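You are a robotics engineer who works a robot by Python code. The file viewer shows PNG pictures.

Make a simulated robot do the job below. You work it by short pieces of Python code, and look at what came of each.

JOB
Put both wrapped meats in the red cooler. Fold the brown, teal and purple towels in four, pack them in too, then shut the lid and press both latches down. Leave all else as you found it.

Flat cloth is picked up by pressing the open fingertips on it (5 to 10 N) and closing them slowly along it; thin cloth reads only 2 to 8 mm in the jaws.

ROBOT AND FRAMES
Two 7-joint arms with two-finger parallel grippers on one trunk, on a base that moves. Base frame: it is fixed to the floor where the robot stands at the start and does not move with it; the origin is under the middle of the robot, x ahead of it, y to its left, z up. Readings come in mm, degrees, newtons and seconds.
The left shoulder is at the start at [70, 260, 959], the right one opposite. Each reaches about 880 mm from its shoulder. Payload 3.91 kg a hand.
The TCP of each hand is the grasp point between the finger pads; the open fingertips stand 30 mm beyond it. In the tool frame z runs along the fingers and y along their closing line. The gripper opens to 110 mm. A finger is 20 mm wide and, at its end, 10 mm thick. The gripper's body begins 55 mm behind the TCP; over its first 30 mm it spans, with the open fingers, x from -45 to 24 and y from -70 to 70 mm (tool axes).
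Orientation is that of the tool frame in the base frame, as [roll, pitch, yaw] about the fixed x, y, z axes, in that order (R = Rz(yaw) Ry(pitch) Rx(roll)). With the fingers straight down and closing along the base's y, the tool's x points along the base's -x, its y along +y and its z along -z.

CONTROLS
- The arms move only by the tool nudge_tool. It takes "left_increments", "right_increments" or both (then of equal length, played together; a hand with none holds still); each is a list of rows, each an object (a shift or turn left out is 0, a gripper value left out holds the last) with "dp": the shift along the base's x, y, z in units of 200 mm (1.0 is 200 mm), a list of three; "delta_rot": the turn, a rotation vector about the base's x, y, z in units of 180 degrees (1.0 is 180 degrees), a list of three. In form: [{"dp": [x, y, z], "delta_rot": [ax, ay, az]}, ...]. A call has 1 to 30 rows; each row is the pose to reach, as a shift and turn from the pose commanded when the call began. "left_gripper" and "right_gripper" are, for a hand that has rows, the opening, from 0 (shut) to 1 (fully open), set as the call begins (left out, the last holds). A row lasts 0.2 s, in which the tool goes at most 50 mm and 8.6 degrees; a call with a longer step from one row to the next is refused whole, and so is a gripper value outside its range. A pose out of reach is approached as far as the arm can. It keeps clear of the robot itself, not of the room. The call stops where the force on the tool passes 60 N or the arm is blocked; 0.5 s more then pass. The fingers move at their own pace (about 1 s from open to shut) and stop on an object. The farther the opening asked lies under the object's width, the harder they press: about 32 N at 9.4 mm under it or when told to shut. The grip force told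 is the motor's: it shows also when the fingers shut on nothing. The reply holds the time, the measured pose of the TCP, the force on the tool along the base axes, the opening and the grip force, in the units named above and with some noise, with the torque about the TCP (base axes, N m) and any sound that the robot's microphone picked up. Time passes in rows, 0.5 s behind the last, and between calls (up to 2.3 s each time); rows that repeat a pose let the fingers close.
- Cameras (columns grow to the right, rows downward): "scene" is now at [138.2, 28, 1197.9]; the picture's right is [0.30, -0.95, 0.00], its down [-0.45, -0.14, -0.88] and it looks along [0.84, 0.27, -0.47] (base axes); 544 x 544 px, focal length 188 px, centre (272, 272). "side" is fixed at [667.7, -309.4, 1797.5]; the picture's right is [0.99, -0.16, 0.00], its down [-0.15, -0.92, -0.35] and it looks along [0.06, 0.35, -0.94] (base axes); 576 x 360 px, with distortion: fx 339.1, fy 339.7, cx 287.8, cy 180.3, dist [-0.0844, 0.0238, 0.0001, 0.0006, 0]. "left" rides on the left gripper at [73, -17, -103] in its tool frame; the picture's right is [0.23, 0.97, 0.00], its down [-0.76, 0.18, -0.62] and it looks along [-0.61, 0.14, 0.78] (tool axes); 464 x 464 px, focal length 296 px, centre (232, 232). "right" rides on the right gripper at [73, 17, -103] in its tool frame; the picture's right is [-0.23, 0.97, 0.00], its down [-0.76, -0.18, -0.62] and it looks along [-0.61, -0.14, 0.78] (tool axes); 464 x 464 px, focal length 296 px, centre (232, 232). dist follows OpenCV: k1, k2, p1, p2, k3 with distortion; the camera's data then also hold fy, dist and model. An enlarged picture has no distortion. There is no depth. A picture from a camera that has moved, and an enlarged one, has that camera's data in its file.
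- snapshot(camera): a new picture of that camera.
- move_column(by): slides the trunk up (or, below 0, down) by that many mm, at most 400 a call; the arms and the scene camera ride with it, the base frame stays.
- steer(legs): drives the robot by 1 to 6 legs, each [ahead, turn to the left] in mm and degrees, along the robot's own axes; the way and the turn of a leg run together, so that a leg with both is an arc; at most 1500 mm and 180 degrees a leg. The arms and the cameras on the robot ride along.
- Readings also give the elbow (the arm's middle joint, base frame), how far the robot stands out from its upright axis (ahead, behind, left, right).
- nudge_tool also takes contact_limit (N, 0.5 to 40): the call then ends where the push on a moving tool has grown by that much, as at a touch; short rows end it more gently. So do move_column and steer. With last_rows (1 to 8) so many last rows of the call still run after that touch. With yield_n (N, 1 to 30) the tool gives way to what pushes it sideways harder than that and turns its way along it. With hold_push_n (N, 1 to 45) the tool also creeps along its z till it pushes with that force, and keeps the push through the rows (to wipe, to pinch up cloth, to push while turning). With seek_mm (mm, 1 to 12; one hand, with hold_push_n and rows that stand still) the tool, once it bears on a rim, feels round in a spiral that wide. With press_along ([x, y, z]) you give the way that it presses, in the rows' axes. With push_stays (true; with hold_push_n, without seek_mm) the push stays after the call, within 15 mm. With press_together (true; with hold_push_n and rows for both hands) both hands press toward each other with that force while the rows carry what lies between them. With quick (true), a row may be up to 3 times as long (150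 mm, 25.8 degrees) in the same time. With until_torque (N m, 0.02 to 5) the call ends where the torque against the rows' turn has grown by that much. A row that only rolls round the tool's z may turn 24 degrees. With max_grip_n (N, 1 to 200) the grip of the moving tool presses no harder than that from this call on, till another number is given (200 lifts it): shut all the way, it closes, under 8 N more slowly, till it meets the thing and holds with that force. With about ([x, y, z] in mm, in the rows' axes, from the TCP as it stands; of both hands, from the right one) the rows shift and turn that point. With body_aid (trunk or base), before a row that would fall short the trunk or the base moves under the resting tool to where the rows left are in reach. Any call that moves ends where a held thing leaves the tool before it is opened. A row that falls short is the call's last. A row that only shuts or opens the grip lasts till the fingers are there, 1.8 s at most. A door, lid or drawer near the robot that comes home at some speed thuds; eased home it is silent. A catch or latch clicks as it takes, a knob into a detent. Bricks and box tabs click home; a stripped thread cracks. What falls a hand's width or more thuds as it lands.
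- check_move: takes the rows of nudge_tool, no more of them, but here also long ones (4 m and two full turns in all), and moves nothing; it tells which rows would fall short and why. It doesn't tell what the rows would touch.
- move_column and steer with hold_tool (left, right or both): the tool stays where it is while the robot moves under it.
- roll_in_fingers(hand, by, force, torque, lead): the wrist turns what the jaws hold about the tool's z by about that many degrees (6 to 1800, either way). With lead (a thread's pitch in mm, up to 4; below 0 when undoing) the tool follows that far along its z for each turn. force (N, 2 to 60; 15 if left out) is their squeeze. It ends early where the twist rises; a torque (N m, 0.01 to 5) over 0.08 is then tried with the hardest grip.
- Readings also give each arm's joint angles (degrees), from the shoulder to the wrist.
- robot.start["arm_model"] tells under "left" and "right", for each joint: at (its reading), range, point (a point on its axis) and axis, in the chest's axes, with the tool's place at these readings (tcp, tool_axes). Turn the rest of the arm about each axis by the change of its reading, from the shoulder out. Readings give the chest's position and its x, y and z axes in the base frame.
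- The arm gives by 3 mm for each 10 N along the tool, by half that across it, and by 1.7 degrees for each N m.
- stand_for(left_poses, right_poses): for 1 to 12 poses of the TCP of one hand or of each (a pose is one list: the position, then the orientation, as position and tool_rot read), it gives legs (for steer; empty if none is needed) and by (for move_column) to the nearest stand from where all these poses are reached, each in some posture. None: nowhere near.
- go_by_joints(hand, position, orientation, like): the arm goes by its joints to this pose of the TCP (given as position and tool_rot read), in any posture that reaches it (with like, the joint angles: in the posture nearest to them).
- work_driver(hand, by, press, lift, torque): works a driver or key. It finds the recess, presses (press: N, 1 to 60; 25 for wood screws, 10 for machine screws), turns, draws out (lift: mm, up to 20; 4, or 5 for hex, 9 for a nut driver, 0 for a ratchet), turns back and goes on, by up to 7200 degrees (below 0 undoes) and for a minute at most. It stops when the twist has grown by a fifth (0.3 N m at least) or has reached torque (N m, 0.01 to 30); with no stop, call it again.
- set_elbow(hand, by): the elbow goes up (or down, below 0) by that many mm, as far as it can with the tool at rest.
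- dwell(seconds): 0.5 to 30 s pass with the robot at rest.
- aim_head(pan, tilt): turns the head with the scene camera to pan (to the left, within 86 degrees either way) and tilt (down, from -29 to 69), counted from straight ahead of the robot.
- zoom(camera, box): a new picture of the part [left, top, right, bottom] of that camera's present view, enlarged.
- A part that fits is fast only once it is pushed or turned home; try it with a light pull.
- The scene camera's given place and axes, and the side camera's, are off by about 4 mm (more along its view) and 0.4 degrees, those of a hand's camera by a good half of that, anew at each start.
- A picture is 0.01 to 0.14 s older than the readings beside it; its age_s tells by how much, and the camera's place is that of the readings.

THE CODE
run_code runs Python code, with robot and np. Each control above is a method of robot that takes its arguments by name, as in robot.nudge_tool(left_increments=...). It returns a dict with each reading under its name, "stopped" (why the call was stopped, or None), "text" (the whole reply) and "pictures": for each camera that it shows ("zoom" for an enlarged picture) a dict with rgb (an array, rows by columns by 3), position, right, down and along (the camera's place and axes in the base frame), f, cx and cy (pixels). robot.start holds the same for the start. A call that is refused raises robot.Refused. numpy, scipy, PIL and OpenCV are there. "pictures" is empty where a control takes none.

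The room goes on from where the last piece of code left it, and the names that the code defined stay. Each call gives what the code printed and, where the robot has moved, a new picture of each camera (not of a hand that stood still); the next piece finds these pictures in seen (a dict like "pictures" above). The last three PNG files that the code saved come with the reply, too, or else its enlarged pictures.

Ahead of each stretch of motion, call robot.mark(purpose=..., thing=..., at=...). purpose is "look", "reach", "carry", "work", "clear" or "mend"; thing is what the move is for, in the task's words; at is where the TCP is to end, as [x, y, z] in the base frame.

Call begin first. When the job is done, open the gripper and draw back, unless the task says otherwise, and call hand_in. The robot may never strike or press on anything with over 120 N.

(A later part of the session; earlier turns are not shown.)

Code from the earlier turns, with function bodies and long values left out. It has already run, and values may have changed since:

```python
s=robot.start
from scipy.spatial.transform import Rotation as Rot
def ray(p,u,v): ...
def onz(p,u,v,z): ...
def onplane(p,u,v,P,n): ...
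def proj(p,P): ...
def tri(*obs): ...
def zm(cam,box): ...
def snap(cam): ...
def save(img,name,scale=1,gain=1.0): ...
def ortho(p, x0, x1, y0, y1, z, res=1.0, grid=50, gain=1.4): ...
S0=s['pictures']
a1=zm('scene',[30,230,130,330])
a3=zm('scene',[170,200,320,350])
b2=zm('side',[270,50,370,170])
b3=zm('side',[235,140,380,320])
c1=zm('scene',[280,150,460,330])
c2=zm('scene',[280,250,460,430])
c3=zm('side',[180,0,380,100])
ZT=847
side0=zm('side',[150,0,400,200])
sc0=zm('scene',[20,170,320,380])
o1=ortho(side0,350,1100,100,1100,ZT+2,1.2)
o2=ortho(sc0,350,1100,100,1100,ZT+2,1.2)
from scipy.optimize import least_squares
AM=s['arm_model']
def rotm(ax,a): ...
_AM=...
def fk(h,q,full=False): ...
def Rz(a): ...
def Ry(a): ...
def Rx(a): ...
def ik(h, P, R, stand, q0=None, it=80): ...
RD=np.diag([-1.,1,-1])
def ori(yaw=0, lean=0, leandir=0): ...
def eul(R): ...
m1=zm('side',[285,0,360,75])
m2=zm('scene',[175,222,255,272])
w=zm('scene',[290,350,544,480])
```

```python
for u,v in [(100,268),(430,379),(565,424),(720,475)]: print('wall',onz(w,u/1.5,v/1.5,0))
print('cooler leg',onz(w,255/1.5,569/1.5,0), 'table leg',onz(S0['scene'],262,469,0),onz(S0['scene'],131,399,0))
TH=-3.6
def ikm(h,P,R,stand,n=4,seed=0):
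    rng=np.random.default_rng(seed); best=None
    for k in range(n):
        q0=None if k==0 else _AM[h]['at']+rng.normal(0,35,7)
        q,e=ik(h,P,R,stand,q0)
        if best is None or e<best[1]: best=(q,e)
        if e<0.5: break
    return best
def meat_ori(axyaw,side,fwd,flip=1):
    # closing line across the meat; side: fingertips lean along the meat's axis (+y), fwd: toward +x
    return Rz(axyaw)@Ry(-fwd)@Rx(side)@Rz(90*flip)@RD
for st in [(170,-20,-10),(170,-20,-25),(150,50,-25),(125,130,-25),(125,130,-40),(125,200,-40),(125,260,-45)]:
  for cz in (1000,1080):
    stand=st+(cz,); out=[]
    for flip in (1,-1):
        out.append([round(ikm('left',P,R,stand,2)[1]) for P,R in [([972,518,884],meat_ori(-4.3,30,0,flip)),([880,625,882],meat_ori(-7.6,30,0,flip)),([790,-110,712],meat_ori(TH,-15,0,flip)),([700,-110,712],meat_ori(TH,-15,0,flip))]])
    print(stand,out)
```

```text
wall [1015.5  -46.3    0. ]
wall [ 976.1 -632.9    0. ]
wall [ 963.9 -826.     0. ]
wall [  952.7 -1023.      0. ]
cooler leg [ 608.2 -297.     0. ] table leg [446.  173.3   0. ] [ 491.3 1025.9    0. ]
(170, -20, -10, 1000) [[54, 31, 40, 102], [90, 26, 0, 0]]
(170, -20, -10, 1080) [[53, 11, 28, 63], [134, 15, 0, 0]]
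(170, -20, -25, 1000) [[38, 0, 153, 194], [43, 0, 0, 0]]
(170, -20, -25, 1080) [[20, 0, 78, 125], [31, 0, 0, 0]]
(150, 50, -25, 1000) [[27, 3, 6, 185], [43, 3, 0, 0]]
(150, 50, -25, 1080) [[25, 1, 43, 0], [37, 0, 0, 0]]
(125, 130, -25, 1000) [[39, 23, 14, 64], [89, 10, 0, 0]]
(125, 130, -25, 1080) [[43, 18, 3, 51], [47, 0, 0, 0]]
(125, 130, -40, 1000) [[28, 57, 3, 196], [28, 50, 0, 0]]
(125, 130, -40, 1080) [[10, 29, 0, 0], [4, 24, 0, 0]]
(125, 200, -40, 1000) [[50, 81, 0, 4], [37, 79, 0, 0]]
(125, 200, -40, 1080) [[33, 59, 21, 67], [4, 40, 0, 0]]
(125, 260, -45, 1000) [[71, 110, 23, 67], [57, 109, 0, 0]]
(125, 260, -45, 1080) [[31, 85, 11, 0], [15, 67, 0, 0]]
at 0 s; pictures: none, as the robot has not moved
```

```python
def ikl(h,P,R,stand,q0,marg=2,reg=0.0):
    m=_AM[h]; Rb=Rz(stand[2]); Pl=Rb.T@(np.array(P,float)-np.array([stand[0],stand[1],stand[3]])); Rl=Rb.T@R
    lo=m['rg'][:,0]+marg;hi=m['rg'][:,1]-marg; q0=np.clip(q0,lo+.01,hi-.01)
    c={}
    def f(q):
        p,r,pts,axs=fk(h,q,True); c['v']=(p,pts,axs)
        return np.r_[p-Pl,200*Rot.from_matrix(r@Rl.T).as_rotvec(),0.01*(q-q0)]
    def J(q):
        p,r,pts,axs=fk(h,q,True)
        return np.vstack([np.cross(axs,p-pts).T*np.pi/180,200*axs.T*np.pi/180,0.01*np.eye(7)])
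    r=least_squares(f,q0,J,bounds=(lo,hi),max_nfev=60)
    return r.x,float(np.linalg.norm(r.fun[:6]))
def ikm(h,P,R,stand,n=5,seed=0,marg=2):
    rng=np.random.default_rng(seed); best=None
    for k in range(n):
        q0=_AM[h]['at'].copy()
        if k>0: q0[6]=rng.uniform(-150,150); q0[4]*=0.3
        if k>1: q0[:6]+=rng.normal(0,25,6)
        q,e=ikl(h,P,R,stand,q0,marg)
        if best is None or e<best[1]: best=(q,e)
        if e<0.5: break
    return best
import time
t=time.time()
for st in [(135,530,30),(135,530,45),(135,530,60),(130,450,30),(130,450,45)]:
  for cz in (1060,):
    stand=st+(cz,)
    for flip in (1,-1):
        print(stand,flip)
        for P,R in [([972,518,884],meat_ori(-4.3,0,0,flip)),([880,625,882],meat_ori(-7.6,0,0,flip)),([785,-110,712],meat_ori(TH,0,0,flip)),([752,-50,712],meat_ori(TH-90,0,0,flip)),([745,-170,712],meat_ori(TH-90,0,0,flip))]:
            q,e=ikm('right',P,R,stand); print('   ',P,q,round(e))
print(time.time()-t)
```

```text
(135, 530, 30, 1060) 1
    [972, 518, 884] [ 103.8   15.9 -145.    26.1  -70.    49.8   49.8] 24
    [880, 625, 882] [ 110.3    8.7 -145.    46.   -63.3   49.4   77. ] 0
    [785, -110, 712] [  82.4   74.7 -145.    25.   -48.9   51.9    5.6] 0
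    [752, -50, 712] [ -64.   114.4  -57.    52.6   56.5   42.3 -170. ] 63
    [745, -170, 712] [ -64.   100.9  -59.6   32.8   60.2   43.3 -170. ] 65
(135, 530, 30, 1060) -1
    [972, 518, 884] [ 103.8   15.9 -145.    26.1  -70.    49.8 -130.2] 24
    [880, 625, 882] [ 109.6    8.6 -143.4   44.3  -65.8   48.7 -105.2] 0
    [785, -110, 712] [ -64.   105.9  -18.8   46.1   -9.3   49.8 -138.5] 4
    [752, -50, 712] [ 113.5   90.6 -136.6   55.6  -70.5   12.6  -89.1] 0
    [745, -170, 712] [  68.4   78.5 -145.    19.8  -31.1   62.4  -74.8] 0
(135, 530, 45, 1060) 1
    [972, 518, 884] [ 113.    39.3 -145.    42.1  -75.7   41.    48.7] 0
    [880, 625, 882] [ 122.1   36.  -145.    74.1  -63.1   33.7   86.2] 0
    [785, -110, 712] [ -8.7  78.9 -68.8   4.  -39.4  70.6   6.8] 0
    [752, -50, 712] [ -64.    93.   -75.    38.6   67.7   33.1 -170. ] 21
    [745, -170, 712] [ -61.4   75.4  -69.     9.2   60.8   43.8 -170. ] 33
(135, 530, 45, 1060) -1
    [972, 518, 884] [ 113.    39.3 -145.    42.1  -75.7   41.  -131.3] 0
    [880, 625, 882] [ 118.1   38.6 -134.4   71.2  -72.4   28.6  -98.9] 0
    [785, -110, 712] [  59.2   96.8 -145.    37.8   -7.9   54.9 -143.5] 2
    [752, -50, 712] [  62.7  108.4 -114.4   60.5  -46.7   30.1  -79.1] 0
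    [745, -170, 712] [-52.7  75.8 -36.5  10.3   0.   70.2 -52.7] 5
(135, 530, 60, 1060) 1
    [972, 518, 884] [ 132.5   68.8 -145.    59.   -82.    19.5   49.2] 18
    [880, 625, 882] [ 136.1   63.4 -145.    86.3  -79.2   19.5   82.9] 0
    [785, -110, 712] [112.9 119.6 145.    4.   30.9  66.4  68.8] 24
    [752, -50, 712] [ -64.    68.1 -145.     4.4   79.3  -30.8 -134.6] 8
    [745, -170, 712] [110.  124.  145.    4.   29.7  61.5 154.1] 46
(135, 530, 60, 1060) -1
    [972, 518, 884] [-35.  132.5 -25.6  75.1 -25.9  47.3 -95.7] 0
    [880, 625, 882] [ 135.1   63.9 -142.9   86.   -80.4   18.8  -97.5] 0
    [785, -110, 712] [  80.9  121.  -145.    40.9  -33.6   40.5 -170. ] 40
    [752, -50, 712] [ 98.4 111.8 121.4  23.8  68.5  33.8  10.6] 0
    [745, -170, 712] [121.6 125.2 -26.7  10.4   0.1 -76.2 122.6] 35
(130, 450, 30, 1060) 1
    [972, 518, 884] [ 102.7    9.8 -145.    24.7  -63.5   50.    60. ] 40
    [880, 625, 882] [ 104.1   -1.5 -145.    28.5  -65.8   53.3   74.9] 20
    [785, -110, 712] [ 109.6   81.8 -145.    51.8  -62.2   23.4    8.1] 0
    [752, -50, 712] [ 108.9   77.1 -145.   113.8  -82.   -35.6 -170. ] 176
    [745, -170, 712] [ -64.   109.   -57.4   44.8   58.6   43.9 -170. ] 60
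(130, 450, 30, 1060) -1
    [972, 518, 884] [ 102.7    9.8 -145.    24.7  -63.5   50.  -120. ] 40
    [880, 625, 882] [ 104.1   -1.5 -145.    28.5  -65.8   53.3 -105.1] 20
    [785, -110, 712] [ 109.2   81.6 -145.    52.4  -61.7   22.9 -170. ] 5
    [752, -50, 712] [ 113.5   91.7 -131.4   73.7  -72.6    4.3  -73.5] 0
    [745, -170, 712] [ 109.9   86.6 -145.    44.8  -64.5   25.   -93.1] 0
(130, 450, 45, 1060) 1
    [972, 518, 884] [ 105.3   27.6 -145.    26.2  -77.6   47.9   47.5] 9
    [880, 625, 882] [ 115.    23.7 -145.    57.4  -63.    42.3   85.4] 0
    [785, -110, 712] [  72.9  102.9 -114.2   51.   -58.3   27.5    3.8] 0
    [752, -50, 712] [ -64.   105.2  -73.1   57.3   64.9   31.9 -170. ] 46
    [745, -170, 712] [   1.4   88.6 -145.    32.2   67.3   29.3 -170. ] 0
(130, 450, 45, 1060) -1
    [972, 518, 884] [ 105.3   27.6 -145.    26.2  -77.6   47.9 -132.5] 9
    [880, 625, 882] [ 112.    24.8 -136.3   52.9  -72.1   37.6 -101.4] 0
    [785, -110, 712] [  61.8  102.9 -110.4   54.3  -51.    31.2 -170. ] 0
    [752, -50, 712] [  65.6  111.4 -105.    77.8  -54.3   16.   -71. ] 0
    [745, -170, 712] [  60.   104.8 -124.6   50.8  -35.8   41.4  -76.2] 0
1.9870927333831787
at 0 s; pictures: none, as the robot has not moved
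```

```python
from scipy.spatial.transform import Slerp
LAST={k:v for k,v in s.items() if k not in('pictures','arm_model')}
PIC={}
def upd(r,show=True):
    for k,v in r.items():
        if k!='pictures': LAST[k]=v
    for k,v in r.get('pictures',{}).items(): PIC[k]=v
    if show:
        print('t',r.get('time_s'),'stopped:',r.get('stopped'))
        for h in ('left','right'):
            if h+'_position' in r: print('  ',h,r[h+'_position'],r[h+'_tool_rot'],'F',r[h+'_wrist_force'],'gap',r[h+'_finger_gap'],'gf',r[h+'_gripper_force'],'q',np.round(r[h+'_joint angles']))
        known=set(s.keys())
        for k,v in r.items():
            if k not in known: print('   *',k,':',v)
    return r
def pose(h): return np.array(LAST[h+'_position'],float),Rot.from_euler('xyz',LAST[h+'_tool_rot'],degrees=True).as_matrix()
def stand(): return tuple(LAST['robot x, y, heading'])+(LAST['chest position'][2],)
def dense(wps,blend,n=40):
    P=np.array([w[0] for w in wps],float); K=len(P)-1
    ts=np.linspace(0,K,K*n+1)
    out=np.stack([np.interp(ts,np.arange(K+1),P[:,i]) for i in range(3)],-1)
    for k in range(1,K):
        b=blend[k-1] if isinstance(blend,(list,tuple)) else blend
        la=np.linalg.norm(P[k]-P[k-1]); lb=np.linalg.norm(P[k+1]-P[k])
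        if b<=0 or la<1e-6 or lb<1e-6: continue
        fa=min(0.5,b/la); fb=min(0.5,b/lb)
        A=P[k]+(P[k-1]-P[k])*fa; B=P[k]+(P[k+1]-P[k])*fb
        m=(ts>=k-fa)&(ts<=k+fb); u=np.where(ts[m]<k,0.5*(ts[m]-(k-fa))/fa,0.5+0.5*(ts[m]-k)/fb)[:,None]
        out[m]=(1-u)**2*A+2*u*(1-u)*P[k]+u*u*B
    sl=Slerp(np.arange(K+1),Rot.from_matrix(np.array([w[1] for w in wps])))
    return ts,out,sl
def plan(left=None,right=None,v=42,w=7.8,blend=70,ease=2.0,start=None):
    W={h:x for h,x in (('left',left),('right',right)) if x}
    D={}
    for h,x in W.items():
        cur=start[h] if start else pose(h); wps=[cur]
        for p_,r_ in x: wps.append((np.array(p_,float) if p_ is not None else wps[-1][0], r_ if r_ is not None else wps[-1][1]))
        D[h]=dense(wps,blend)
    ts=list(D.values())[0][0]; cost=np.zeros(len(ts)-1)
    vv=np.array(v,float)[np.minimum(ts[:-1].astype(int),len(v)-1)] if isinstance(v,(list,tuple)) else v
    for h,(t_,P,sl) in D.items():
        assert len(t_)==len(ts)
        R=sl(ts); dr=np.degrees((R[1:]*R[:-1].inv()).magnitude())
        cost=np.maximum(cost,np.maximum(np.linalg.norm(np.diff(P,axis=0),axis=1)/vv,dr/w))
    cum=np.r_[0,np.cumsum(cost+1e-9)]; tot=cum[-1]
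    N=max(1,int(np.ceil(tot+ease)))
    k=np.arange(N)+0.5; sp=np.minimum(1,np.minimum((k+0.5)/(ease+1e-6+0.5),(N-k+0.3)/(ease+1e-6+0.8)))
    while tot/sp.sum()>1.02:
        N+=1; k=np.arange(N)+0.5; sp=np.minimum(1,np.minimum((k+0.5)/(ease+1e-6+0.5),(N-k+0.3)/(ease+1e-6+0.8)))
    sN=np.cumsum(sp)/sp.sum()*tot; tt=np.clip(np.interp(sN,cum,ts),0,ts[-1])
    return {h:[(np.array([np.interp(t,ts,P[:,i]) for i in range(3)]),sl(t).as_matrix()) for t in tt] for h,(t_,P,sl) in D.items()}
def rows(h,seq,ref=None):
    P0,R0=ref or pose(h)
    return [dict(dp=[float(x) for x in (p-P0)/200],delta_rot=[float(x) for x in Rot.from_matrix(r@R0.T).as_rotvec()/np.pi]) for p,r in seq]
def chk(pl,full=False):
    N=len(list(pl.values())[0]); idx=np.unique(np.round(np.linspace(0,N-1,min(N,30))).astype(int))
    r=robot.check_move(**{h+'_increments':rows(h,[pl[h][i] for i in idx]) for h in pl})
    print('check',N,'rows:',r['text'][:900]); return r
def run(pl,lg=None,rg=None,show=True,**kw):
    N=len(list(pl.values())[0]); nch=int(np.ceil(N/30)); cuts=np.round(np.linspace(0,N,nch+1)).astype(int)
    for a,b in zip(cuts[:-1],cuts[1:]):
        args={h+'_increments':rows(h,pl[h][a:b]) for h in pl}
        if a==0:
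            if lg is not None: args['left_gripper']=float(lg/110)
            if rg is not None: args['right_gripper']=float(rg/110)
        r=upd(robot.nudge_tool(**args,**kw),show)
        if r['stopped']: 
            if not show: print('STOP',r['stopped'])
            break
    return r
def still(hands,n=1,lg=None,rg=None,show=True,**kw):
    args={h+'_increments':[dict(dp=[0,0,0])]*n for h in hands}
    if lg is not None: args['left_gripper']=float(lg/110)
    if rg is not None: args['right_gripper']=float(rg/110)
    return upd(robot.nudge_tool(**args,**kw),show)
def mark(p,t,at): robot.mark(purpose=p,thing=t,at=[float(x) for x in at])
def simlegs(x,y,h,legs,trace=False):
    tr=[]
    for a,t in legs:
        for i in range(50):
            h+=t/100; x+=a/50*np.cos(np.radians(h)); y+=a/50*np.sin(np.radians(h)); h+=t/100; tr.append((x,y,h))
    return np.array(tr) if trace else np.array([x,y,h])
f=lambda p: simlegs(0.2,-4.3,0,[[60,p[0]],[p[1],0],[110,42-p[0]]])[:2]-np.array([136,520])
sol=least_squares(f,[80,380]).x; LEGS=[[60,float(sol[0])],[float(sol[1]),0],[110,float(42-sol[0])]]; print(LEGS)
for cz in (1040,1080,1120):
  st=(136,520,42,cz); print(st); q=_AM['right']['at']
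  for P,R in [([900,500,1030],meat_ori(-4.3,12,8,-1)),([972,518,890],meat_ori(-4.3,12,8,-1)),([940,480,1000],meat_ori(-4.3,12,8,-1)),([780,150,1010],meat_ori(-50,12,8,-1)),([743,-175,950],meat_ori(TH-90,12,8,-1)),([743,-175,715],meat_ori(TH-90,12,8,-1)),([752,-50,950],meat_ori(TH-90,12,8,-1)),([752,-50,715],meat_ori(TH-90,12,8,-1)),([752,-50,950],meat_ori(TH-90,12,8,-1)),([780,250,1010],meat_ori(-50,12,8,-1)),([880,625,888],meat_ori(-7.6,12,8,-1))]:
    q,e=ikl('right',P,R,st,q); el=Rz(st[2])@fk('right',q,True)[2][3]+[st[0],st[1],cz]; print('   ',P,q,round(e),'elbow',el)
```

```text
[[60, 83.38633526876059], [394.8159672786508, 0], [110, -41.38633526876059]]
(136, 520, 42, 1040)
    [900, 500, 1030] [ 143.2   48.1 -138.6   74.9  -78.9   31.  -115.3] 0 elbow [ 674.5  294.4 1240.7]
    [972, 518, 890] [ 121.8   47.2 -138.7   62.5  -61.9   29.  -117.2] 0 elbow [ 719.5  340.6 1163.8]
    [940, 480, 1000] [ 138.1   47.9 -142.1   65.8  -75.1   32.9 -122.4] 0 elbow [ 687.9  306.  1222.8]
    [780, 150, 1010] [ 151.1   74.5 -145.    40.3  -82.    12.3 -128.2] 218 elbow [ 661.9  159.2 1131.4]
    [743, -175, 950] [ 168.    79.3 -145.     4.   -82.   -45.3 -133.1] 126 elbow [ 640.6  128.3 1120.3]
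    [743, -175, 715] [ 120.   103.1 -109.3    4.   -71.    -5.3 -145.6] 2 elbow [ 580.1   64.9 1002.6]
    [752, -50, 950] [  51.8   97.5   64.     4.   -82.  -113.  -150.2] 69 elbow [ 571.7   62.4 1098.5]
    [752, -50, 715] [ 152.4   97.7 -139.2    4.   -82.   -10.3 -137. ] 60 elbow [ 619.7   97.2 1002.1]
    [752, -50, 950] [ 168.    87.4  -60.     8.5  -82.  -113.  -144.5] 90 elbow [ 609.6   89.4 1086.5]
    [780, 250, 1010] [ 110.5   64.3   11.1    4.   -82.  -113.  -163.2] 208 elbow [ 694.4  210.4 1124.2]
    [880, 625, 888] [  88.7   23.5   29.4    4.   -82.  -113.  -164.5] 68 elbow [ 726.1  479.3 1059.4]
(136, 520, 42, 1080)
    [900, 500, 1030] [ 139.9   51.9 -136.4   79.8  -76.1   26.2 -112. ] 0 elbow [ 684.9  281.4 1257.3]
    [972, 518, 890] [ 117.5   48.8 -137.2   64.1  -58.3   25.8 -115.7] 0 elbow [ 725.8  336.6 1182.3]
    [940, 480, 1000] [ 134.9   51.6 -139.5   70.4  -72.2   28.  -119.4] 0 elbow [ 696.6  292.4 1240.3]
    [780, 150, 1010] [ 145.7   77.2 -145.    44.3  -82.    14.3 -125.6] 204 elbow [ 664.3  154.3 1149.4]
    [743, -175, 950] [ 168.    82.3 -145.     4.   -82.   -43.9 -133.2] 118 elbow [ 640.4  122.6 1141.5]
    [743, -175, 715] [ 132.4  104.5 -137.3    6.8  -65.6    7.9 -136.8] 0 elbow [ 581.4   70.8 1013.2]
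    [752, -50, 950] [  78.8   96.1   36.9    4.   -82.  -113.  -150.4] 70 elbow [ 573.4   60.1 1115.8]
    [752, -50, 715] [ 168.   132.9  -80.7   57.1  -82.   -81.4 -147.5] 34 elbow [521.6 115.9 851.3]
    [752, -50, 950] [  78.8   96.1   36.9    4.   -82.  -113.  -150.4] 70 elbow [ 573.4   60.1 1115.8]
    [780, 250, 1010] [ 100.1   65.4   20.1    4.   -82.  -113.  -163.7] 205 elbow [ 699.4  208.1 1134.7]
    [880, 625, 888] [  85.8   24.4   18.3    4.   -82.  -100.5 -165.4] 69 elbow [ 726.6  479.4 1084.5]
(136, 520, 42, 1120)
    [900, 500, 1030] [ 136.1   54.9 -135.    83.5  -73.    22.  -109.6] 0 elbow [ 693.8  272.5 1274.7]
    [972, 518, 890] [ 112.7   49.7 -136.    64.7  -54.4   23.4 -114.6] 0 elbow [ 731.3  336.2 1200.3]
    [940, 480, 1000] [ 131.    54.4 -137.7   73.7  -68.9   24.  -117.2] 0 elbow [ 704.1  283.4 1258.2]
    [780, 150, 1010] [ 141.5   79.8 -145.    48.9  -82.    15.  -122.7] 186 elbow [ 662.9  147.3 1170.1]
    [743, -175, 950] [  39.   100.7  -66.6    4.   -82.    30.9 -134.4] 3 elbow [ 601.7   81.8 1160.7]
    [743, -175, 715] [ -25.2   74.4   -8.7    4.   -53.5   32.1 -118.8] 0 elbow [ 592.    91.8 1010.6]
    [752, -50, 950] [ -57.8   97.7  -27.3    4.   -82.    88.2 -120.7] 71 elbow [ 648.4  124.1 1116.3]
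    [752, -50, 715] [-64.   58.2  59.2  69.  -64.4 -16.1 -98.3] 0 elbow [ 474.    22.5 1028.3]
    [752, -50, 950] [ -64.    49.2   98.5   88.2  -82.   -27.5 -100.2] 89 elbow [ 416.4    9.6 1026. ]
    [780, 250, 1010] [-64.   65.1  92.9 121.7 -82.   -5.5 -85.8] 102 elbow [ 512.6   29.4 1064. ]
    [880, 625, 888] [-64.  137.9  43.5  85.2 -50.8  12.9 -87.4] 0 elbow [ 725.6  380.5 1229.1]
at 0 s; pictures: none, as the robot has not moved
```

```python
def sols(h,P,R,st,n=60,seed=0):
    rng=np.random.default_rng(seed); m=_AM[h]; out=[]
    for k in range(n):
        q0=rng.uniform(m['rg'][:,0],m['rg'][:,1]); q,e=ikl(h,P,R,st,q0)
        if e<1: out.append(q)
    return np.array(out)
st=(136,520,42,1080)
for P,R in [([972,518,890],meat_ori(-4.3,12,8,-1)),([880,350,1010],meat_ori(-25,12,8,-1)),([780,150,1010],meat_ori(-50,12,8,-1)),([752,-50,950],meat_ori(TH-90,12,8,-1)),([752,-50,715],meat_ori(TH-90,12,8,-1))]:
    Q=sols('right',P,R,st,50); print(P,len(Q))
    if len(Q):
        Q=Q[np.argsort(Q[:,0])]
        for q in Q[::max(1,len(Q)//8)]:
            el=Rz(st[2])@fk('right',q,True)[2][3]+[st[0],st[1],st[3]]; print('    ',q,el)
```

```text
[972, 518, 890] 24
     [ -61.   132.    38.6   65.2  -55.1   27.4 -113.5] [ 724.1  338.5 1188.7]
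     [-52.  144.8  -1.8  72.7 -12.2  37.8 -85. ] [ 703.4  386.3 1245.8]
     [-52.  145.   -2.2  72.8 -11.6  37.9 -84.6] [ 703.1  387.2 1246.2]
     [ 100.    52.1  -94.7   53.4  -82.     5.3 -132.6] [ 737.4  335.3 1122.3]
     [103.   13.5 102.3  53.4  82.    5.3 -21.6] [ 703.3  522.  1154.9]
     [ 105.5   51.9 -107.9   56.8  -75.9   12.4 -128.2] [ 734.8  332.9 1139.5]
     [ 117.4   48.8 -137.1   64.1  -58.4   25.8 -115.7] [ 725.9  336.6 1182.1]
     [121.6  21.4 145.   69.8  36.4  34.1 -53.5] [ 694.2  464.3 1239.9]
[880, 350, 1010] 20
     [ -14.9  113.2   23.1   91.5  -82.    17.5 -101. ] [ 642.6  164.7 1227.9]
     [-14.1 145.  -28.7  99.4 -17.6  35.2 -77.5] [ 589.7  270.  1365.7]
     [-10.  135.9 -16.5  98.  -38.2  32.5 -85.7] [ 598.3  223.5 1336.7]
     [ -8.9 123.    2.3  94.9 -63.9  25.6 -95.3] [ 620.4  180.  1280.1]
     [ -8.5 125.5  -1.7  95.6 -59.3  27.2 -93.7] [ 615.6  186.2 1291.8]
     [ -8.5 126.5  -3.3  95.9 -57.3  27.8 -92.9] [ 613.6  189.1 1296.7]
     [122.9  12.7  90.7  91.5  82.   17.5 -39.9] [ 664.1  492.7 1276.8]
     [126.4  12.7  95.   92.7  76.2  20.4 -41.6] [ 655.8  485.5 1292.9]
     [136.6  14.  107.9  95.8  57.7  27.7 -47.8] [ 631.3  454.  1335.3]
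     [157.   24.5 135.4  99.6  11.3  35.6 -65.9] [ 592.7  343.1 1380.2]
[780, 150, 1010] 20
     [ 12.7 145.  -57.9 109.1 -25.8  30.1 -78.8] [ 485.4  163.5 1371.3]
     [ 28.2 135.  -47.  107.2 -54.2  25.7 -86.8] [ 477.1   95.6 1311.8]
     [ 45.1 122.5 -38.4 104.1 -82.   17.5 -93.1] [ 496.7   51.4 1229.5]
     [ 45.1 122.5 -38.4 104.1 -82.   17.5 -93.1] [ 496.7   51.4 1229.5]
     [128.9  29.1  72.  104.1  82.   17.5 -49.1] [ 680.8  378.1 1286.3]
     [128.9  29.1  72.  104.1  82.   17.5 -49.1] [ 680.8  378.1 1286.3]
     [130.4  28.6  73.2 104.4  79.7  18.3 -49.5] [ 676.3  377.3 1293.1]
     [146.5  25.3  85.6 107.2  54.5  25.6 -55.4] [ 622.3  352.4 1355.7]
     [168.   26.  102.6 109.3  18.6  30.7 -65.6] [ 546.6  279.8 1398.4]
     [168.   26.  102.6 109.3  18.6  30.7 -65.6] [ 546.6  279.8 1398.4]
[752, -50, 950] 17
     [ -40.7  128.  -111.    83.    66.2   16.8  -13.1] [ 669.   224.5 1246.5]
     [ -28.5  131.3 -105.9   86.2   49.9   23.8  -20.8] [ 640.5  215.1 1283.9]
     [ -2.9 135.5 -93.1  90.    9.6  31.2 -40.8] [ 562.4  167.1 1327.9]
     [ 45.3 128.3 -69.4  83.2 -65.   17.5 -77.5] [ 466.8   43.7 1236.5]
     [ 60.1 123.8 -64.2  78.8 -82.    6.8 -84.8] [ 467.    24.  1185.1]
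     [125.5  56.2  64.2  78.8  82.    6.8  -6.4] [ 690.3  225.1 1200. ]
     [128.5  55.2  65.2  79.7  78.8   9.1  -7.6] [ 686.7  225.8 1210.2]
     [166.1  45.7  81.1  88.9  27.6  29.3 -31.8] [ 597.4  192.1 1316.5]
     [168.   45.4  82.1  89.2  24.5  29.7 -33.3] [ 591.3  188.2 1319.4]
[752, -50, 715] 32
     [-64.   57.1  69.5  71.3 -73.8 -20.3 -98.5] [467.9  19.9 990.9]
     [-24.  108.1 -81.7  82.   17.9   9.7 -35.1] [ 638.8  125.8 1159. ]
     [  -7.    43.9   68.3   68.3   82.  -109.7   75.3] [537.2 149.9 828.1]
     [   1.1   34.6   89.1   82.5    8.8 -103.1  127.2] [527.6 199.2 786.2]
     [  10.6   44.1  115.3   68.7  -81.1 -109.5 -170. ] [576.9 185.1 830.1]
     [ 56.3  56.9 108.9  68.3  82.  -30.8  10.7] [693.4 223.8 970.7]
     [  90.4  117.3 -114.9   76.7  -54.9   -3.9  -84.5] [ 485.6   14.7 1065.9]
     [142.4  71.2 103.5  81.4  25.8   8.2 -29.8] [ 654.8  142.  1149.8]
at 0 s; pictures: none, as the robot has not moved
```

```python
def track(h,seq,st,q0,verbose=False):
    m=_AM[h]; lo=m['rg'][:,0]+1;hi=m['rg'][:,1]-1; q=np.clip(np.array(q0,float),lo,hi); Rb=Rz(st[2]); errs=[];Qs=[]
    for P,R in seq:
        Pl=Rb.T@(np.array(P,float)-np.array([st[0],st[1],st[3]])); Rl=Rb.T@R
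        for k in range(14):
            p,r,pts,axs=fk(h,q,True)
            e=np.r_[Pl-p,200*Rot.from_matrix(Rl@r.T).as_rotvec()]; n=np.linalg.norm(e)
            if n<0.5 and k>=3: break
            J=np.vstack([np.cross(axs,p-pts).T,200*axs.T]); es=e*min(1,60/max(n,1e-9))
            g=np.exp(-(q-lo)/12)-np.exp(-(hi-q)/12); g=np.radians(3*g) if k<3 else 0*g
            act=np.ones(7)
            for _ in range(4):
                Ja=J*act; Ji=Ja.T@np.linalg.inv(Ja@Ja.T+30*np.eye(6)); ga=g*act
                dq=np.degrees(Ji@es+ga-Ji@(Ja@ga))
                bad=(((q+dq)<lo-1e-9)&(q<=lo+1e-6))|(((q+dq)>hi+1e-9)&(q>=hi-1e-6))
                if not bad.any(): break
                act[bad]=0
            dq*=min(1,10/max(np.abs(dq).max(),1e-9))
            q=np.clip(q+dq,lo,hi)
        errs.append(n);Qs.append(q.copy())
    return np.array(errs),np.array(Qs)
def world_tool(h,q,st):
    p,r=fk(h,q); return Rz(st[2])@p+[st[0],st[1],st[3]],Rz(st[2])@r
def simway(h,wps,st,q0=None,verbose=False):
    q=_AM[h]['at'] if q0 is None else q0; cur=world_tool(h,q,st); out=[]
    for wp in wps:
        pl=plan(**{h:[wp]},start={h:cur},v=60,w=12,ease=0.01)[h]; e,Q=track(h,pl,st,q); q=Q[-1]; cur=(np.array(wp[0],float),wp[1]); out.append(int(e.max()))
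        if verbose:
            el=Rz(st[2])@fk(h,q,True)[2][3]+[st[0],st[1],st[3]]; print('   ',np.round(wp[0]),q,int(e.max()),'elbow',el)
    return out
def meatway(side,fwd,flip,dyaw):
    o=lambda y: meat_ori(y,side,fwd,flip)
    return [([930,500,1000],o(-4.3)),([972,518,890],o(-4.3)),([940,480,980],o(-4.3)),([800,170,975],o(dyaw/2)),([743,-175,930],o(TH+dyaw)),([743,-175,715],o(TH+dyaw)),([743,-150,930],o(TH+dyaw)),([800,200,980],o(dyaw/2)),([880,625,960],o(-7.6)),([880,625,888],o(-7.6)),([860,580,970],o(-7.6)),([800,200,975],o(dyaw/2)),([752,-50,930],o(TH+dyaw)),([752,-50,715],o(TH+dyaw))]
t=time.time()
for st3 in [(136,520,30),(136,520,38),(130,450,35),(128,400,40)]:
    for cz in (1080,1150,1220):
        print('R',st3,cz,simway('right',meatway(15,10,-1,-90),st3+(cz,)))
for st3 in [(175,-20,-15),(175,-20,-28),(150,50,-25),(125,130,-25),(125,130,-35)]:
    for cz in (1080,1150):
        print('L',st3,cz,simway('left',meatway(20,10,1,-90),st3+(cz,)))
print(time.time()-t)
```

```text
R (136, 520, 30) 1080 [0, 0, 0, 48, 99, 22, 34, 147, 149, 38, 61, 150, 141, 83]
R (136, 520, 30) 1150 [0, 0, 0, 22, 73, 0, 0, 0, 34, 56, 24, 0, 0, 0]
R (136, 520, 30) 1220 [0, 0, 0, 0, 0, 0, 0, 0, 0, 0, 0, 0, 0, 0]
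R (136, 520, 38) 1080 [0, 0, 0, 129, 148, 5, 26, 275, 702, 717, 687, 603, 224, 87]
R (136, 520, 38) 1150 [0, 0, 0, 99, 118, 17, 29, 198, 286, 338, 304, 264, 182, 77]
R (136, 520, 38) 1220 [0, 0, 0, 0, 0, 33, 29, 263, 468, 0, 0, 0, 0, 0]
R (130, 450, 35) 1080 [0, 0, 0, 58, 134, 56, 67, 219, 300, 343, 309, 257, 0, 0]
R (130, 450, 35) 1150 [0, 0, 0, 32, 104, 51, 68, 161, 157, 27, 55, 174, 171, 108]
R (130, 450, 35) 1220 [0, 0, 0, 0, 0, 0, 0, 0, 0, 0, 0, 0, 0, 0]
R (128, 400, 40) 1080 [0, 0, 0, 77, 166, 78, 118, 363, 787, 805, 774, 688, 314, 151]
R (128, 400, 40) 1150 [0, 0, 0, 50, 133, 73, 92, 191, 184, 23, 52, 190, 189, 129]
R (128, 400, 40) 1220 [0, 0, 0, 0, 0, 0, 0, 0, 0, 0, 0, 0, 0, 0]
L (175, -20, -15) 1080 [4, 29, 12, 177, 176, 84, 35, 96, 87, 0, 19, 153, 160, 134]
L (175, -20, -15) 1150 [9, 56, 15, 147, 148, 81, 96, 153, 141, 1, 23, 166, 170, 129]
L (175, -20, -28) 1080 [45, 0, 18, 199, 203, 127, 156, 234, 213, 11, 34, 200, 211, 180]
L (175, -20, -28) 1150 [27, 0, 20, 115, 115, 46, 59, 106, 93, 0, 9, 105, 98, 41]
L (150, 50, -25) 1080 [29, 13, 25, 189, 184, 71, 88, 331, 723, 720, 699, 631, 286, 136]
L (150, 50, -25) 1150 [32, 15, 17, 151, 147, 64, 83, 318, 714, 709, 689, 622, 271, 125]
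L (125, 130, -25) 1080 [38, 28, 34, 143, 130, 0, 0, 107, 107, 23, 52, 109, 100, 16]
L (125, 130, -25) 1150 [36, 10, 10, 111, 103, 0, 0, 116, 114, 17, 53, 116, 103, 4]
L (125, 130, -35) 1080 [59, 23, 26, 153, 143, 46, 59, 161, 160, 39, 63, 161, 157, 108]
L (125, 130, -35) 1150 [54, 17, 38, 169, 158, 46, 59, 155, 154, 39, 70, 176, 170, 103]
3.5269882678985596
at 0 s; pictures: none, as the robot has not moved
```

```python
for st in [(136,520,30,1230),(135,490,31,1240)]:
    print(st); simway('right',meatway(15,10,-1,-90),st,verbose=True)
for cz in (1180,1230):
  st=(136,520,-3.6,cz); print('towel',st)
  for yl in (90,-90):
    simway('left',[([800,1000,950],ori(yl,10,0)),([805,1000,880],ori(yl,10,0)),([660,1000,1040],ori(yl,25,0)),([510,1005,890],ori(yl,45,0))],st,verbose=True)
  simway('right',[([760,510,950],ori(-90,10,0)),([765,510,880],ori(-90,10,0)),([620,520,1040],ori(-90,25,0)),([480,535,890],ori(-90,45,0)),([555,740,885],ori(-180,0,0)),([555,700,1170],ori(-180,0,0)),([740,-150,1130],ori(-180,30,-90)),([742,-200,1020],ori(-180,30,-90)),([755,0,780],ori(-180,30,-90))],st,verbose=True)
```

```text
(136, 520, 30, 1230)
    [ 930  500 1000] [ 107.6   39.5 -125.9   68.8  -52.9   18.5 -112.1] 0 elbow [ 696.3  287.2 1305.6]
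    [972 518 890] [  90.8   29.1 -127.5   43.1  -43.1   26.  -117.7] 0 elbow [ 704.8  360.3 1215.8]
    [940 480 980] [ 104.3   41.2 -124.1   65.8  -52.8   18.1 -116.3] 0 elbow [ 698.4  278.8 1287.9]
    [800 170 975] [ 120.9   91.8 -119.6  103.4  -75.8   -9.4  -95.9] 0 elbow [ 534.    11.7 1224.6]
    [ 743 -175  930] [ 111.6  103.5 -110.6   50.5  -69.7   -8.3 -111.8] 0 elbow [ 469.1  -20.8 1197.8]
    [ 743 -175  715] [  22.4   68.6 -127.9   20.7   18.    29.3  -30.7] 0 elbow [ 536.2   54.2 1074. ]
    [ 743 -150  930] [ 85.  104.  -99.7  63.3 -61.5  -0.7 -96.7] 0 elbow [ 460.   -25.8 1230.3]
    [800 200 980] [ 86.8  88.6 -85.5 106.3 -76.6 -10.1 -89.9] 0 elbow [ 550.2   22.7 1230.3]
    [880 625 960] [  91.1   29.5  -96.5   65.3  -67.8   -1.8 -107.6] 0 elbow [ 704.7  363.6 1233.2]
    [880 625 888] [  84.6   28.2  -99.1   61.7  -60.1   -3.2 -110. ] 0 elbow [ 702.1  370.9 1192.5]
    [860 580 970] [  92.7   38.   -96.7   79.   -68.8   -3.6 -102.8] 0 elbow [ 705.5  307.4 1241.5]
    [800 200 975] [ 99.2  88.6 -99.4 106.3 -75.  -10.2 -90. ] 0 elbow [ 550.1   22.7 1231.5]
    [752 -50 930] [  93.5  104.6 -101.6   84.3  -69.1  -13.   -79.3] 0 elbow [ 456.8  -26.9 1219.7]
    [752 -50 715] [  66.3   78.7 -141.7   65.9   -9.9    1.7  -52.7] 0 elbow [ 575.7   49.4 1170.3]
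(135, 490, 31, 1240)
    [ 930  500 1000] [ 105.8   37.4 -125.5   67.1  -52.1   17.9 -110.2] 0 elbow [ 701.7  282.2 1308.9]
    [972 518 890] [  88.9   26.  -127.9   39.   -42.4   27.1 -116.3] 0 elbow [ 703.4  359.7 1214.1]
    [940 480 980] [ 102.5   39.2 -123.3   64.3  -52.2   17.4 -114.4] 0 elbow [ 704.   273.  1290.8]
    [800 170 975] [ 117.6   90.2 -119.6  106.3  -73.3  -10.8  -90.7] 0 elbow [ 549.3   -6.2 1238.3]
    [ 743 -175  930] [ 109.8  107.  -110.1   60.5  -69.3  -10.8 -104.6] 0 elbow [ 456.2  -52.7 1202.1]
    [ 743 -175  715] [ 169.   122.6 -146.    28.3  -46.8  -25.2 -147.7] 8 elbow [ 488.6   16.2 1049.3]
    [ 743 -150  930] [ 135.5  112.1 -112.9   63.1  -82.3  -29.2 -108.4] 0 elbow [ 452.9  -44.1 1149.2]
    [800 200 980] [ 119.2   86.4 -122.3  108.9  -72.7  -11.   -84.5] 0 elbow [ 566.9    7.3 1250. ]
    [880 625 960] [  98.7   24.3 -119.2   65.6  -53.     9.7  -96.4] 0 elbow [ 700.   372.8 1279.1]
    [880 625 888] [  90.9   22.8 -119.9   60.7  -47.4    7.3  -98.4] 0 elbow [ 699.8  383.8 1230.6]
    [860 580 970] [ 101.1   33.  -117.3   79.   -55.     4.4  -94.3] 0 elbow [ 705.   315.7 1290.2]
    [800 200 975] [ 115.3   86.5 -119.2  108.7  -72.   -11.5  -84.8] 0 elbow [ 567.1    7.4 1247.9]
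    [752 -50 930] [ 110.2  106.6 -112.3   88.2  -74.9  -19.1  -76.8] 0 elbow [ 458.8  -51.7 1201.3]
    [752 -50 715] [  67.5   77.6 -143.9   69.6   -9.7   -2.2  -49.8] 0 elbow [ 587.4   31.7 1179.2]
towel (136, 520, -3.6, 1180)
    [ 800 1000  950] [  95.7   29.  -115.8   15.8  -83.    26.7  171. ] 28 elbow [ 575.6  912.2 1200.8]
    [ 805 1000  880] [ 79.9  40.  -67.   32.3 -83.  -15.9 171. ] 20 elbow [ 541.   977.  1138.2]
    [ 660 1000 1040] [ 72.3  78.  -50.   89.  -83.    5.5 171. ] 106 elbow [ 348.  1133.2 1168.1]
    [ 510 1005  890] [-23.6  33.7  56.6 135.  -83.  -28.2 171. ] 97 elbow [ 132.3 1012.8  897.9]
    [ 800 1000  950] [ 114.2   41.3 -143.5   66.   -52.6   26.    32.1] 0 elbow [ 516.9  993.1 1278.8]
    [ 805 1000  880] [ 103.5   41.6 -137.7   61.3  -49.7   21.9   30.4] 0 elbow [ 530.4  991.7 1227.2]
    [ 660 1000 1040] [ 138.    72.9 -129.1  112.3  -72.7   -1.4   40.3] 0 elbow [ 348.4 1122.6 1266.7]
    [ 510 1005  890] [ 131.9  125.  -132.   137.3  -55.2  -32.2    4.8] 0 elbow [ 109.2 1106.2 1032.3]
    [760 510 950] [ 108.2  -13.2 -125.6   61.9  -58.6   24.1 -104.1] 0 elbow [ 545.9  344.6 1276.1]
    [765 510 880] [ 100.   -14.6 -128.3   57.   -55.8   19.9 -105.7] 0 elbow [ 554.   352.3 1223.5]
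    [ 620  520 1040] [ 123.7   -6.3 -108.1  108.6  -67.9    1.6  -69.3] 0 elbow [ 508.9  306.4 1378.9]
    [480 535 890] [ 103.9  -22.  -115.2  129.6  -83.   -32.   -31. ] 56 elbow [ 532.8  402.4 1249. ]
    [555 740 885] [ 79.6 -22.  -83.6  72.4 -83.  -13.   -2.1] 62 elbow [ 533.8  404.9 1122.4]
    [ 555  700 1170] [127.8 -22.  -86.6  68.4 -83.   34.8   2.7] 57 elbow [ 466.5  409.2 1389.5]
    [ 740 -150 1130] [ 113.4   25.  -146.    22.   -83.    19.6 -103.3] 13 elbow [ 511.1   90.9 1295.8]
    [ 742 -200 1020] [ 103.1   29.3 -146.    22.   -71.5   20.8  -97.8] 18 elbow [ 513.6   65.1 1231.6]
    [755   0 780] [  81.5   18.9 -126.8   33.8  -69.1   -1.7  -70.7] 4 elbow [ 541.8  134.8 1107.5]
towel (136, 520, -3.6, 1230)
    [ 800 1000  950] [ 85.7  38.5 -79.9  28.7 -83.   -5.2 171. ] 25 elbow [ 549.3  966.8 1211.9]
    [ 805 1000  880] [ 69.3  40.9 -51.8  37.5 -80.8 -27.3 170.2] 9 elbow [ 525.3  985.8 1141.5]
    [ 660 1000 1040] [ 25.4  69.9   0.8  97.  -83.   -9.8 171. ] 96 elbow [ 327.9 1124.8 1126.6]
    [ 510 1005  890] [-25.2  33.3  49.  131.4 -77.9 -34.3 169.6] 80 elbow [ 125.9 1008.9  946.8]
    [ 800 1000  950] [ 108.2   41.5 -142.8   65.1  -47.9   23.4   33.3] 0 elbow [ 524.9  993.5 1299.2]
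    [ 805 1000  880] [  96.9   40.5 -137.2   58.   -44.9   21.    31. ] 0 elbow [ 537.9  985.5 1244. ]
    [ 660 1000 1040] [ 130.1   74.7 -129.   113.   -66.8   -6.8   39.1] 0 elbow [ 351.2 1126.3 1294.7]
    [ 510 1005  890] [ 121.1  119.7 -145.6  131.6  -25.5  -33.9   -9.6] 0 elbow [ 109.4 1120.4 1119.4]
    [760 510 950] [ 102.5  -13.7 -126.8   60.1  -56.9   20.  -104.6] 0 elbow [ 553.1  346.8 1290.5]
    [765 510 880] [  93.7  -15.8 -130.    52.2  -54.2   17.3 -107.7] 0 elbow [ 554.8  359.1 1233.4]
    [ 620  520 1040] [ 117.    -7.6 -110.2  108.8  -68.5   -5.2  -68.2] 0 elbow [ 529.3  313.7 1389. ]
    [480 535 890] [  94.2  -22.  -121.8  123.8  -83.   -40.5  -34.5] 57 elbow [ 540.4  400.3 1238.7]
    [555 740 885] [ 70.7 -22.  -81.9  68.5 -83.  -22.5  -8.5] 63 elbow [ 521.1  405.6 1122. ]
    [ 555  700 1170] [120.4 -22.  -85.8  72.2 -83.   27.5   5.3] 57 elbow [ 490.8  407.7 1404.1]
    [ 740 -150 1130] [ 109.3   25.6 -146.    23.7  -80.6   20.5  -99.3] 9 elbow [ 517.2   87.4 1320.9]
    [ 742 -200 1020] [  98.6   30.1 -146.    23.7  -66.7   20.1  -93. ] 14 elbow [ 513.9   60.4 1254.8]
    [755   0 780] [  71.8    9.9 -141.7   13.4  -61.8   15.5  -70.8] 4 elbow [ 535.5  188.1 1089.6]
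at 0 s; pictures: none, as the robot has not moved
```

```python
def reachmap(z,cz,R,xs=range(300,801,50),ys=range(200,-751,-50)):
    print('z',z,'chest',cz); print('     ',' '.join('%4d'%y for y in ys))
    for x in list(xs)[::-1]:
        row=[]
        for y in ys:
            best=1e9
            for q0 in ([95,10,-115,70,-60,10,-60],[80,70,-100,90,-60,0,-60],[110,-10,-140,70,-40,25,-60]):
                q,e=ikl('right',[x,y,z],R,(0,0,0,cz),np.array(q0,float),marg=3)
                if q[2]<0 and q[0]>20: best=min(best,e)
                if best<1: break
            row.append('   .' if best<1 else '%4d'%min(best,999))
        print('%4d '%x,' '.join(row))
reachmap(880,1230,ori(-90)); reachmap(880,1130,ori(-90)); reachmap(1170,1230,ori(-90))
```

```text
z 880 chest 1230
       200  150  100   50    0  -50 -100 -150 -200 -250 -300 -350 -400 -450 -500 -550 -600 -650 -700 -750
 800   164  139  118  102   89   79   71   64   61   59   59   62   67   74   83   94  108  123  141  160
 750   138  114   91   72   58   48   39   33   29   27   28   31   36   43   52   63   77   92  110  130
 700   115   91   67   46   29   18    9    3    .    .    .    1    6   13   23   34   48   64   82  101
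 650    94   69   46   24    3    .    .    .    .    .    .    .    .    .    .    7   21   37   55   75
 600    75   50   26    3    .    .    .    .    .    .    .    .    .    .    .    .    .   17   35   53
 550    61   33    8    .    .    .    .    .    .    .    .    .    .    .    .    .    .    5   25   41
 500    50   21    .    .    .    .    .    .    .    .    .    .    .    .    .    .    .    .   21   40
 450    43   13    .    .    .    .    .    .    .    .    .    .    .    .    .    .    .    1   23   44
 400    41   12    .    .    .    .    .    .    .    .    .    .    .    .    .    .    .    5   28   50
 350    44   16    .    .    .    .    .    .    .    .    .    .    .    .    .    .    .   11   35   57
 300    51   25    1    .    .    .    .    .    8   14   12    4    .    .    .    .    .  999   43   66
z 880 chest 1130
       200  150  100   50    0  -50 -100 -150 -200 -250 -300 -350 -400 -450 -500 -550 -600 -650 -700 -750
 800   154  130  109   93   81   71   64   58   55   54   54   57   62   69   78   89  102  117  134  152
 750   130  106   83   64   51   41   34   28   25   23   24   27   33   40   49   60   73   88  105  124
 700   108   84   60   39   23   13    5    .    .    .    .    .    4   12   21   33   47   63   80   99
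 650    89   64   40   18    .    .    .    .    .    .    .    .    .    .    .    9   25   43   61   80
 600    71   46   21    .    .    .    .    .    .    .    .    .    .    .    .    .    8   28   49   69
 550    57   30    4    .    .    .    .    .    .    .    .    .    .    .    .    .    .   18   41   63
 500    47   18    .    .    .    .    .    .    .    .    .    .    .    .    .    .    .   13   37   60
 450    41   11    .    .    .    .    .    .    .    .    .    .    .    .    .    .    .   10   36   61
 400    40   10    .    .    .    .    .    .    .    .    .    .    .    .    .    .    .   10   37   63
 350    44   15    .    .    .    .    .    .    3    8    7    .    .    .    .   13   24   29   46   68
 300    53   25    .    .    .    .    6   24   37   43   42   33   19    .   26   48    .   64   73   86
z 1170 chest 1230
       200  150  100   50    0  -50 -100 -150 -200 -250 -300 -350 -400 -450 -500 -550 -600 -650 -700 -750
 800   155  133  115  101   91   83   77   73   71   70   72   75   80   87   96  106  119  133  149  166
 750   132  108   88   74   64   56   50   46   43   43   45   48   54   61   70   81   95  110  127  145
 700   112   87   65   48   37   29   23   19   17   16   18   22   28   36   46   59   74   91  109  128
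 650    93   69   45   25   11    4    .    .    .    .    .    .    5   13   25   40   57   75   95  115
 600    77   52   28    6    .    .    .    .    .    .    .    .    .    .    8   23   42   62   83  105
 550    62   37   13    .    .    .    .    .    .    .    .    .    .    .    1   13   29   51   74   98
 500    50   23    .    .    .    .    .    .    .    .    .    .    .    .    3   20   33   48   69   92
 450    40   12    .    .    .    .    .    .    .    .    .    .    .    .   17   40   56   66   80   97
 400    34    4    .    .    .    .    .    .    .    .    .    .    .    4   40   70   89   98  107  117
 350    30    .    .    .    .    .    .    .    .    .    .    .    .   22   65  103  127  136  142  148
 300    30    .    .    .    .    .    .    7   19   25   24   17    8   39   83  130  166  177  181  183
at 0 s; pictures: none, as the robot has not moved
```

```python
f=lambda p: simlegs(0.2,-4.3,0,[[50,p[0]],[p[1],0],[90,29-p[0]]])[:2]-np.array([135,522])
sol=least_squares(f,[80,380]).x; LEGS=[[50,float(sol[0])],[float(sol[1]),0],[90,float(29-sol[0])]]; print(LEGS)
mark('reach','wrapped meats',[435,625,1303])
r=upd(robot.move_column(by=270))
r=upd(robot.steer(legs=LEGS)); print(r['text'])
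mark('look','wrapped meats and towels',LAST['right_position'])
r=upd(robot.aim_head(pan=-14,tilt=50),False); print(stand())
```

```text
[[50, 83.0022230394446], [427.28805052032243, 0], [90, -54.0022230394446]]
t 3.7 stopped: None
   left [526.4, 366.7, 1300.0] [179.9, 0.2, 180.0] F [0.2, -0.2, 0.0] gap 110.0 gf 0.0 q [ 149.   23. -147.   77.  -83.   56.  120.]
   right [311.9, -55.2, 1302.3] [180.0, 0.1, 180.0] F [-0.1, -0.1, 0.0] gap 110.0 gf 0.0 q [ 156.   13.  -99.  116.  -58.   59. -154.]
t 12.8 stopped: None
   left [429.1, 1095.3, 1300.6] [179.9, 0.2, -151.8] F [0.2, 0.0, 0.1] gap 110.0 gf 0.1 q [ 149.   23. -146.   77.  -84.   56.  120.]
   right [439.4, 622.5, 1302.4] [-180.0, 0.1, -151.7] F [0.0, -0.1, 0.1] gap 110.0 gf 0.0 q [ 156.   13.  -99.  116.  -58.   59. -154.]
time_s: 12.8
left_position: [429.1, 1095.3, 1300.6]
left_tool_rot: [179.9, 0.2, -151.8]
left_wrist_force: [0.2, 0.0, 0.1]
left_torque: [-0.01, 0.02, 0.0]
left_finger_gap: 110.0
left_gripper_force: 0.1
left_joint angles: [149.4, 22.7, -146.4, 77.2, -83.6, 55.7, 119.6]
left_elbow: [194.0, 998.0, 1522.0]
right_position: [439.4, 622.5, 1302.4]
right_tool_rot: [-180.0, 0.1, -151.7]
right_wrist_force: [0.0, -0.1, 0.1]
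right_torque: [0.02, -0.01, 0.0]
right_finger_gap: 110.0
right_gripper_force: 0.0
right_joint angles: [155.6, 12.9, -99.0, 116.4, -58.3, 58.8, -154.0]
right_elbow: [489.0, 356.0, 1570.0]
trunk travel left (down, up): [-739.0, 201.0]
robot x, y, heading: [133.9, 526.4, 28.5]
stands out: [580.0, 280.0, 470.0, 380.0]
chest position: [139.1, 524.1, 1229.4]
chest axes: [[0.8808, 0.4734, -0.0005], [-0.4734, 0.8808, 0.0004], [0.0007, -0.0001, 1.0]]
head pan, tilt: [17.6, 27.8]
(133.9, 526.4, 28.5, 1229.4)
at 14 s; pictures: scene, right, left, side
```

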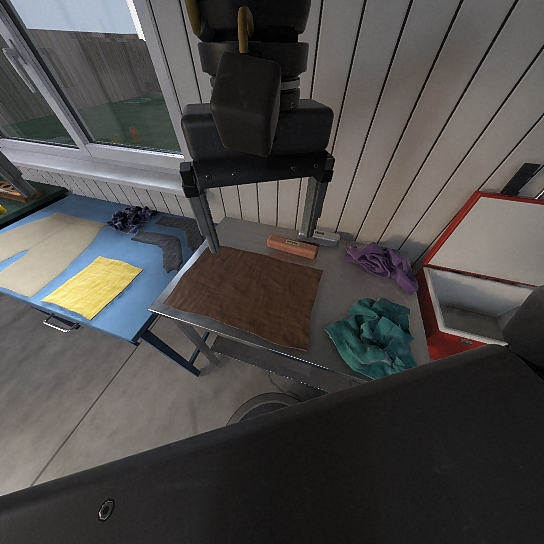

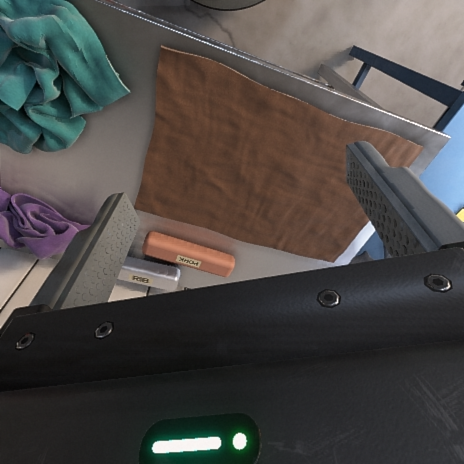

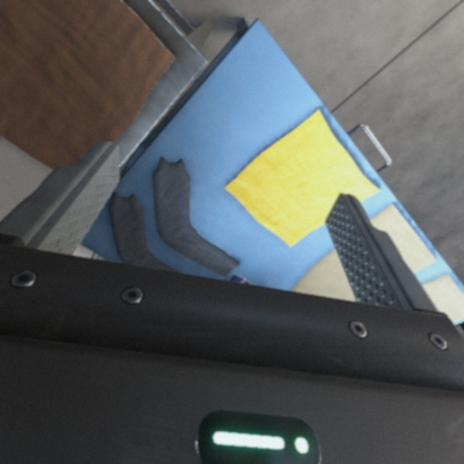

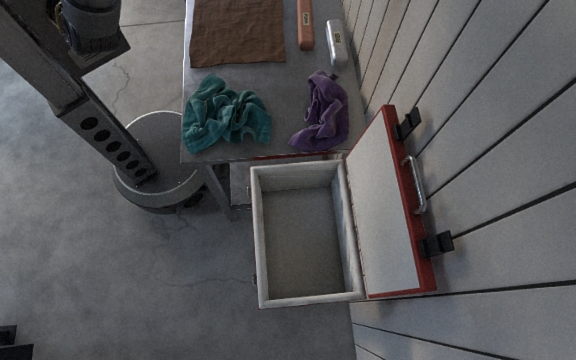

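```python
rz=zm('right',[110,20,450,300]); sz=zm('scene',[145,205,345,365])
o1=ortho(rz,420,1060,400,1080,ZT+4,0.8,gain=1.2); o2=ortho(sz,420,1060,400,1080,ZT+4,0.8,gain=1.2)
save(o1,'o1.png');save(o2,'o2.png')
rm=zm('right',[110,215,250,300]); sm=zm('scene',[260,205,345,270])
save(np.vstack([ortho(rm,820,1030,400,760,894,0.5,gain=1.1),ortho(sm,820,1030,400,760,894,0.5,gain=1.1)]),'o3.png')
```

```text
at 14 s; pictures: o1.png, o2.png, o3.png
```

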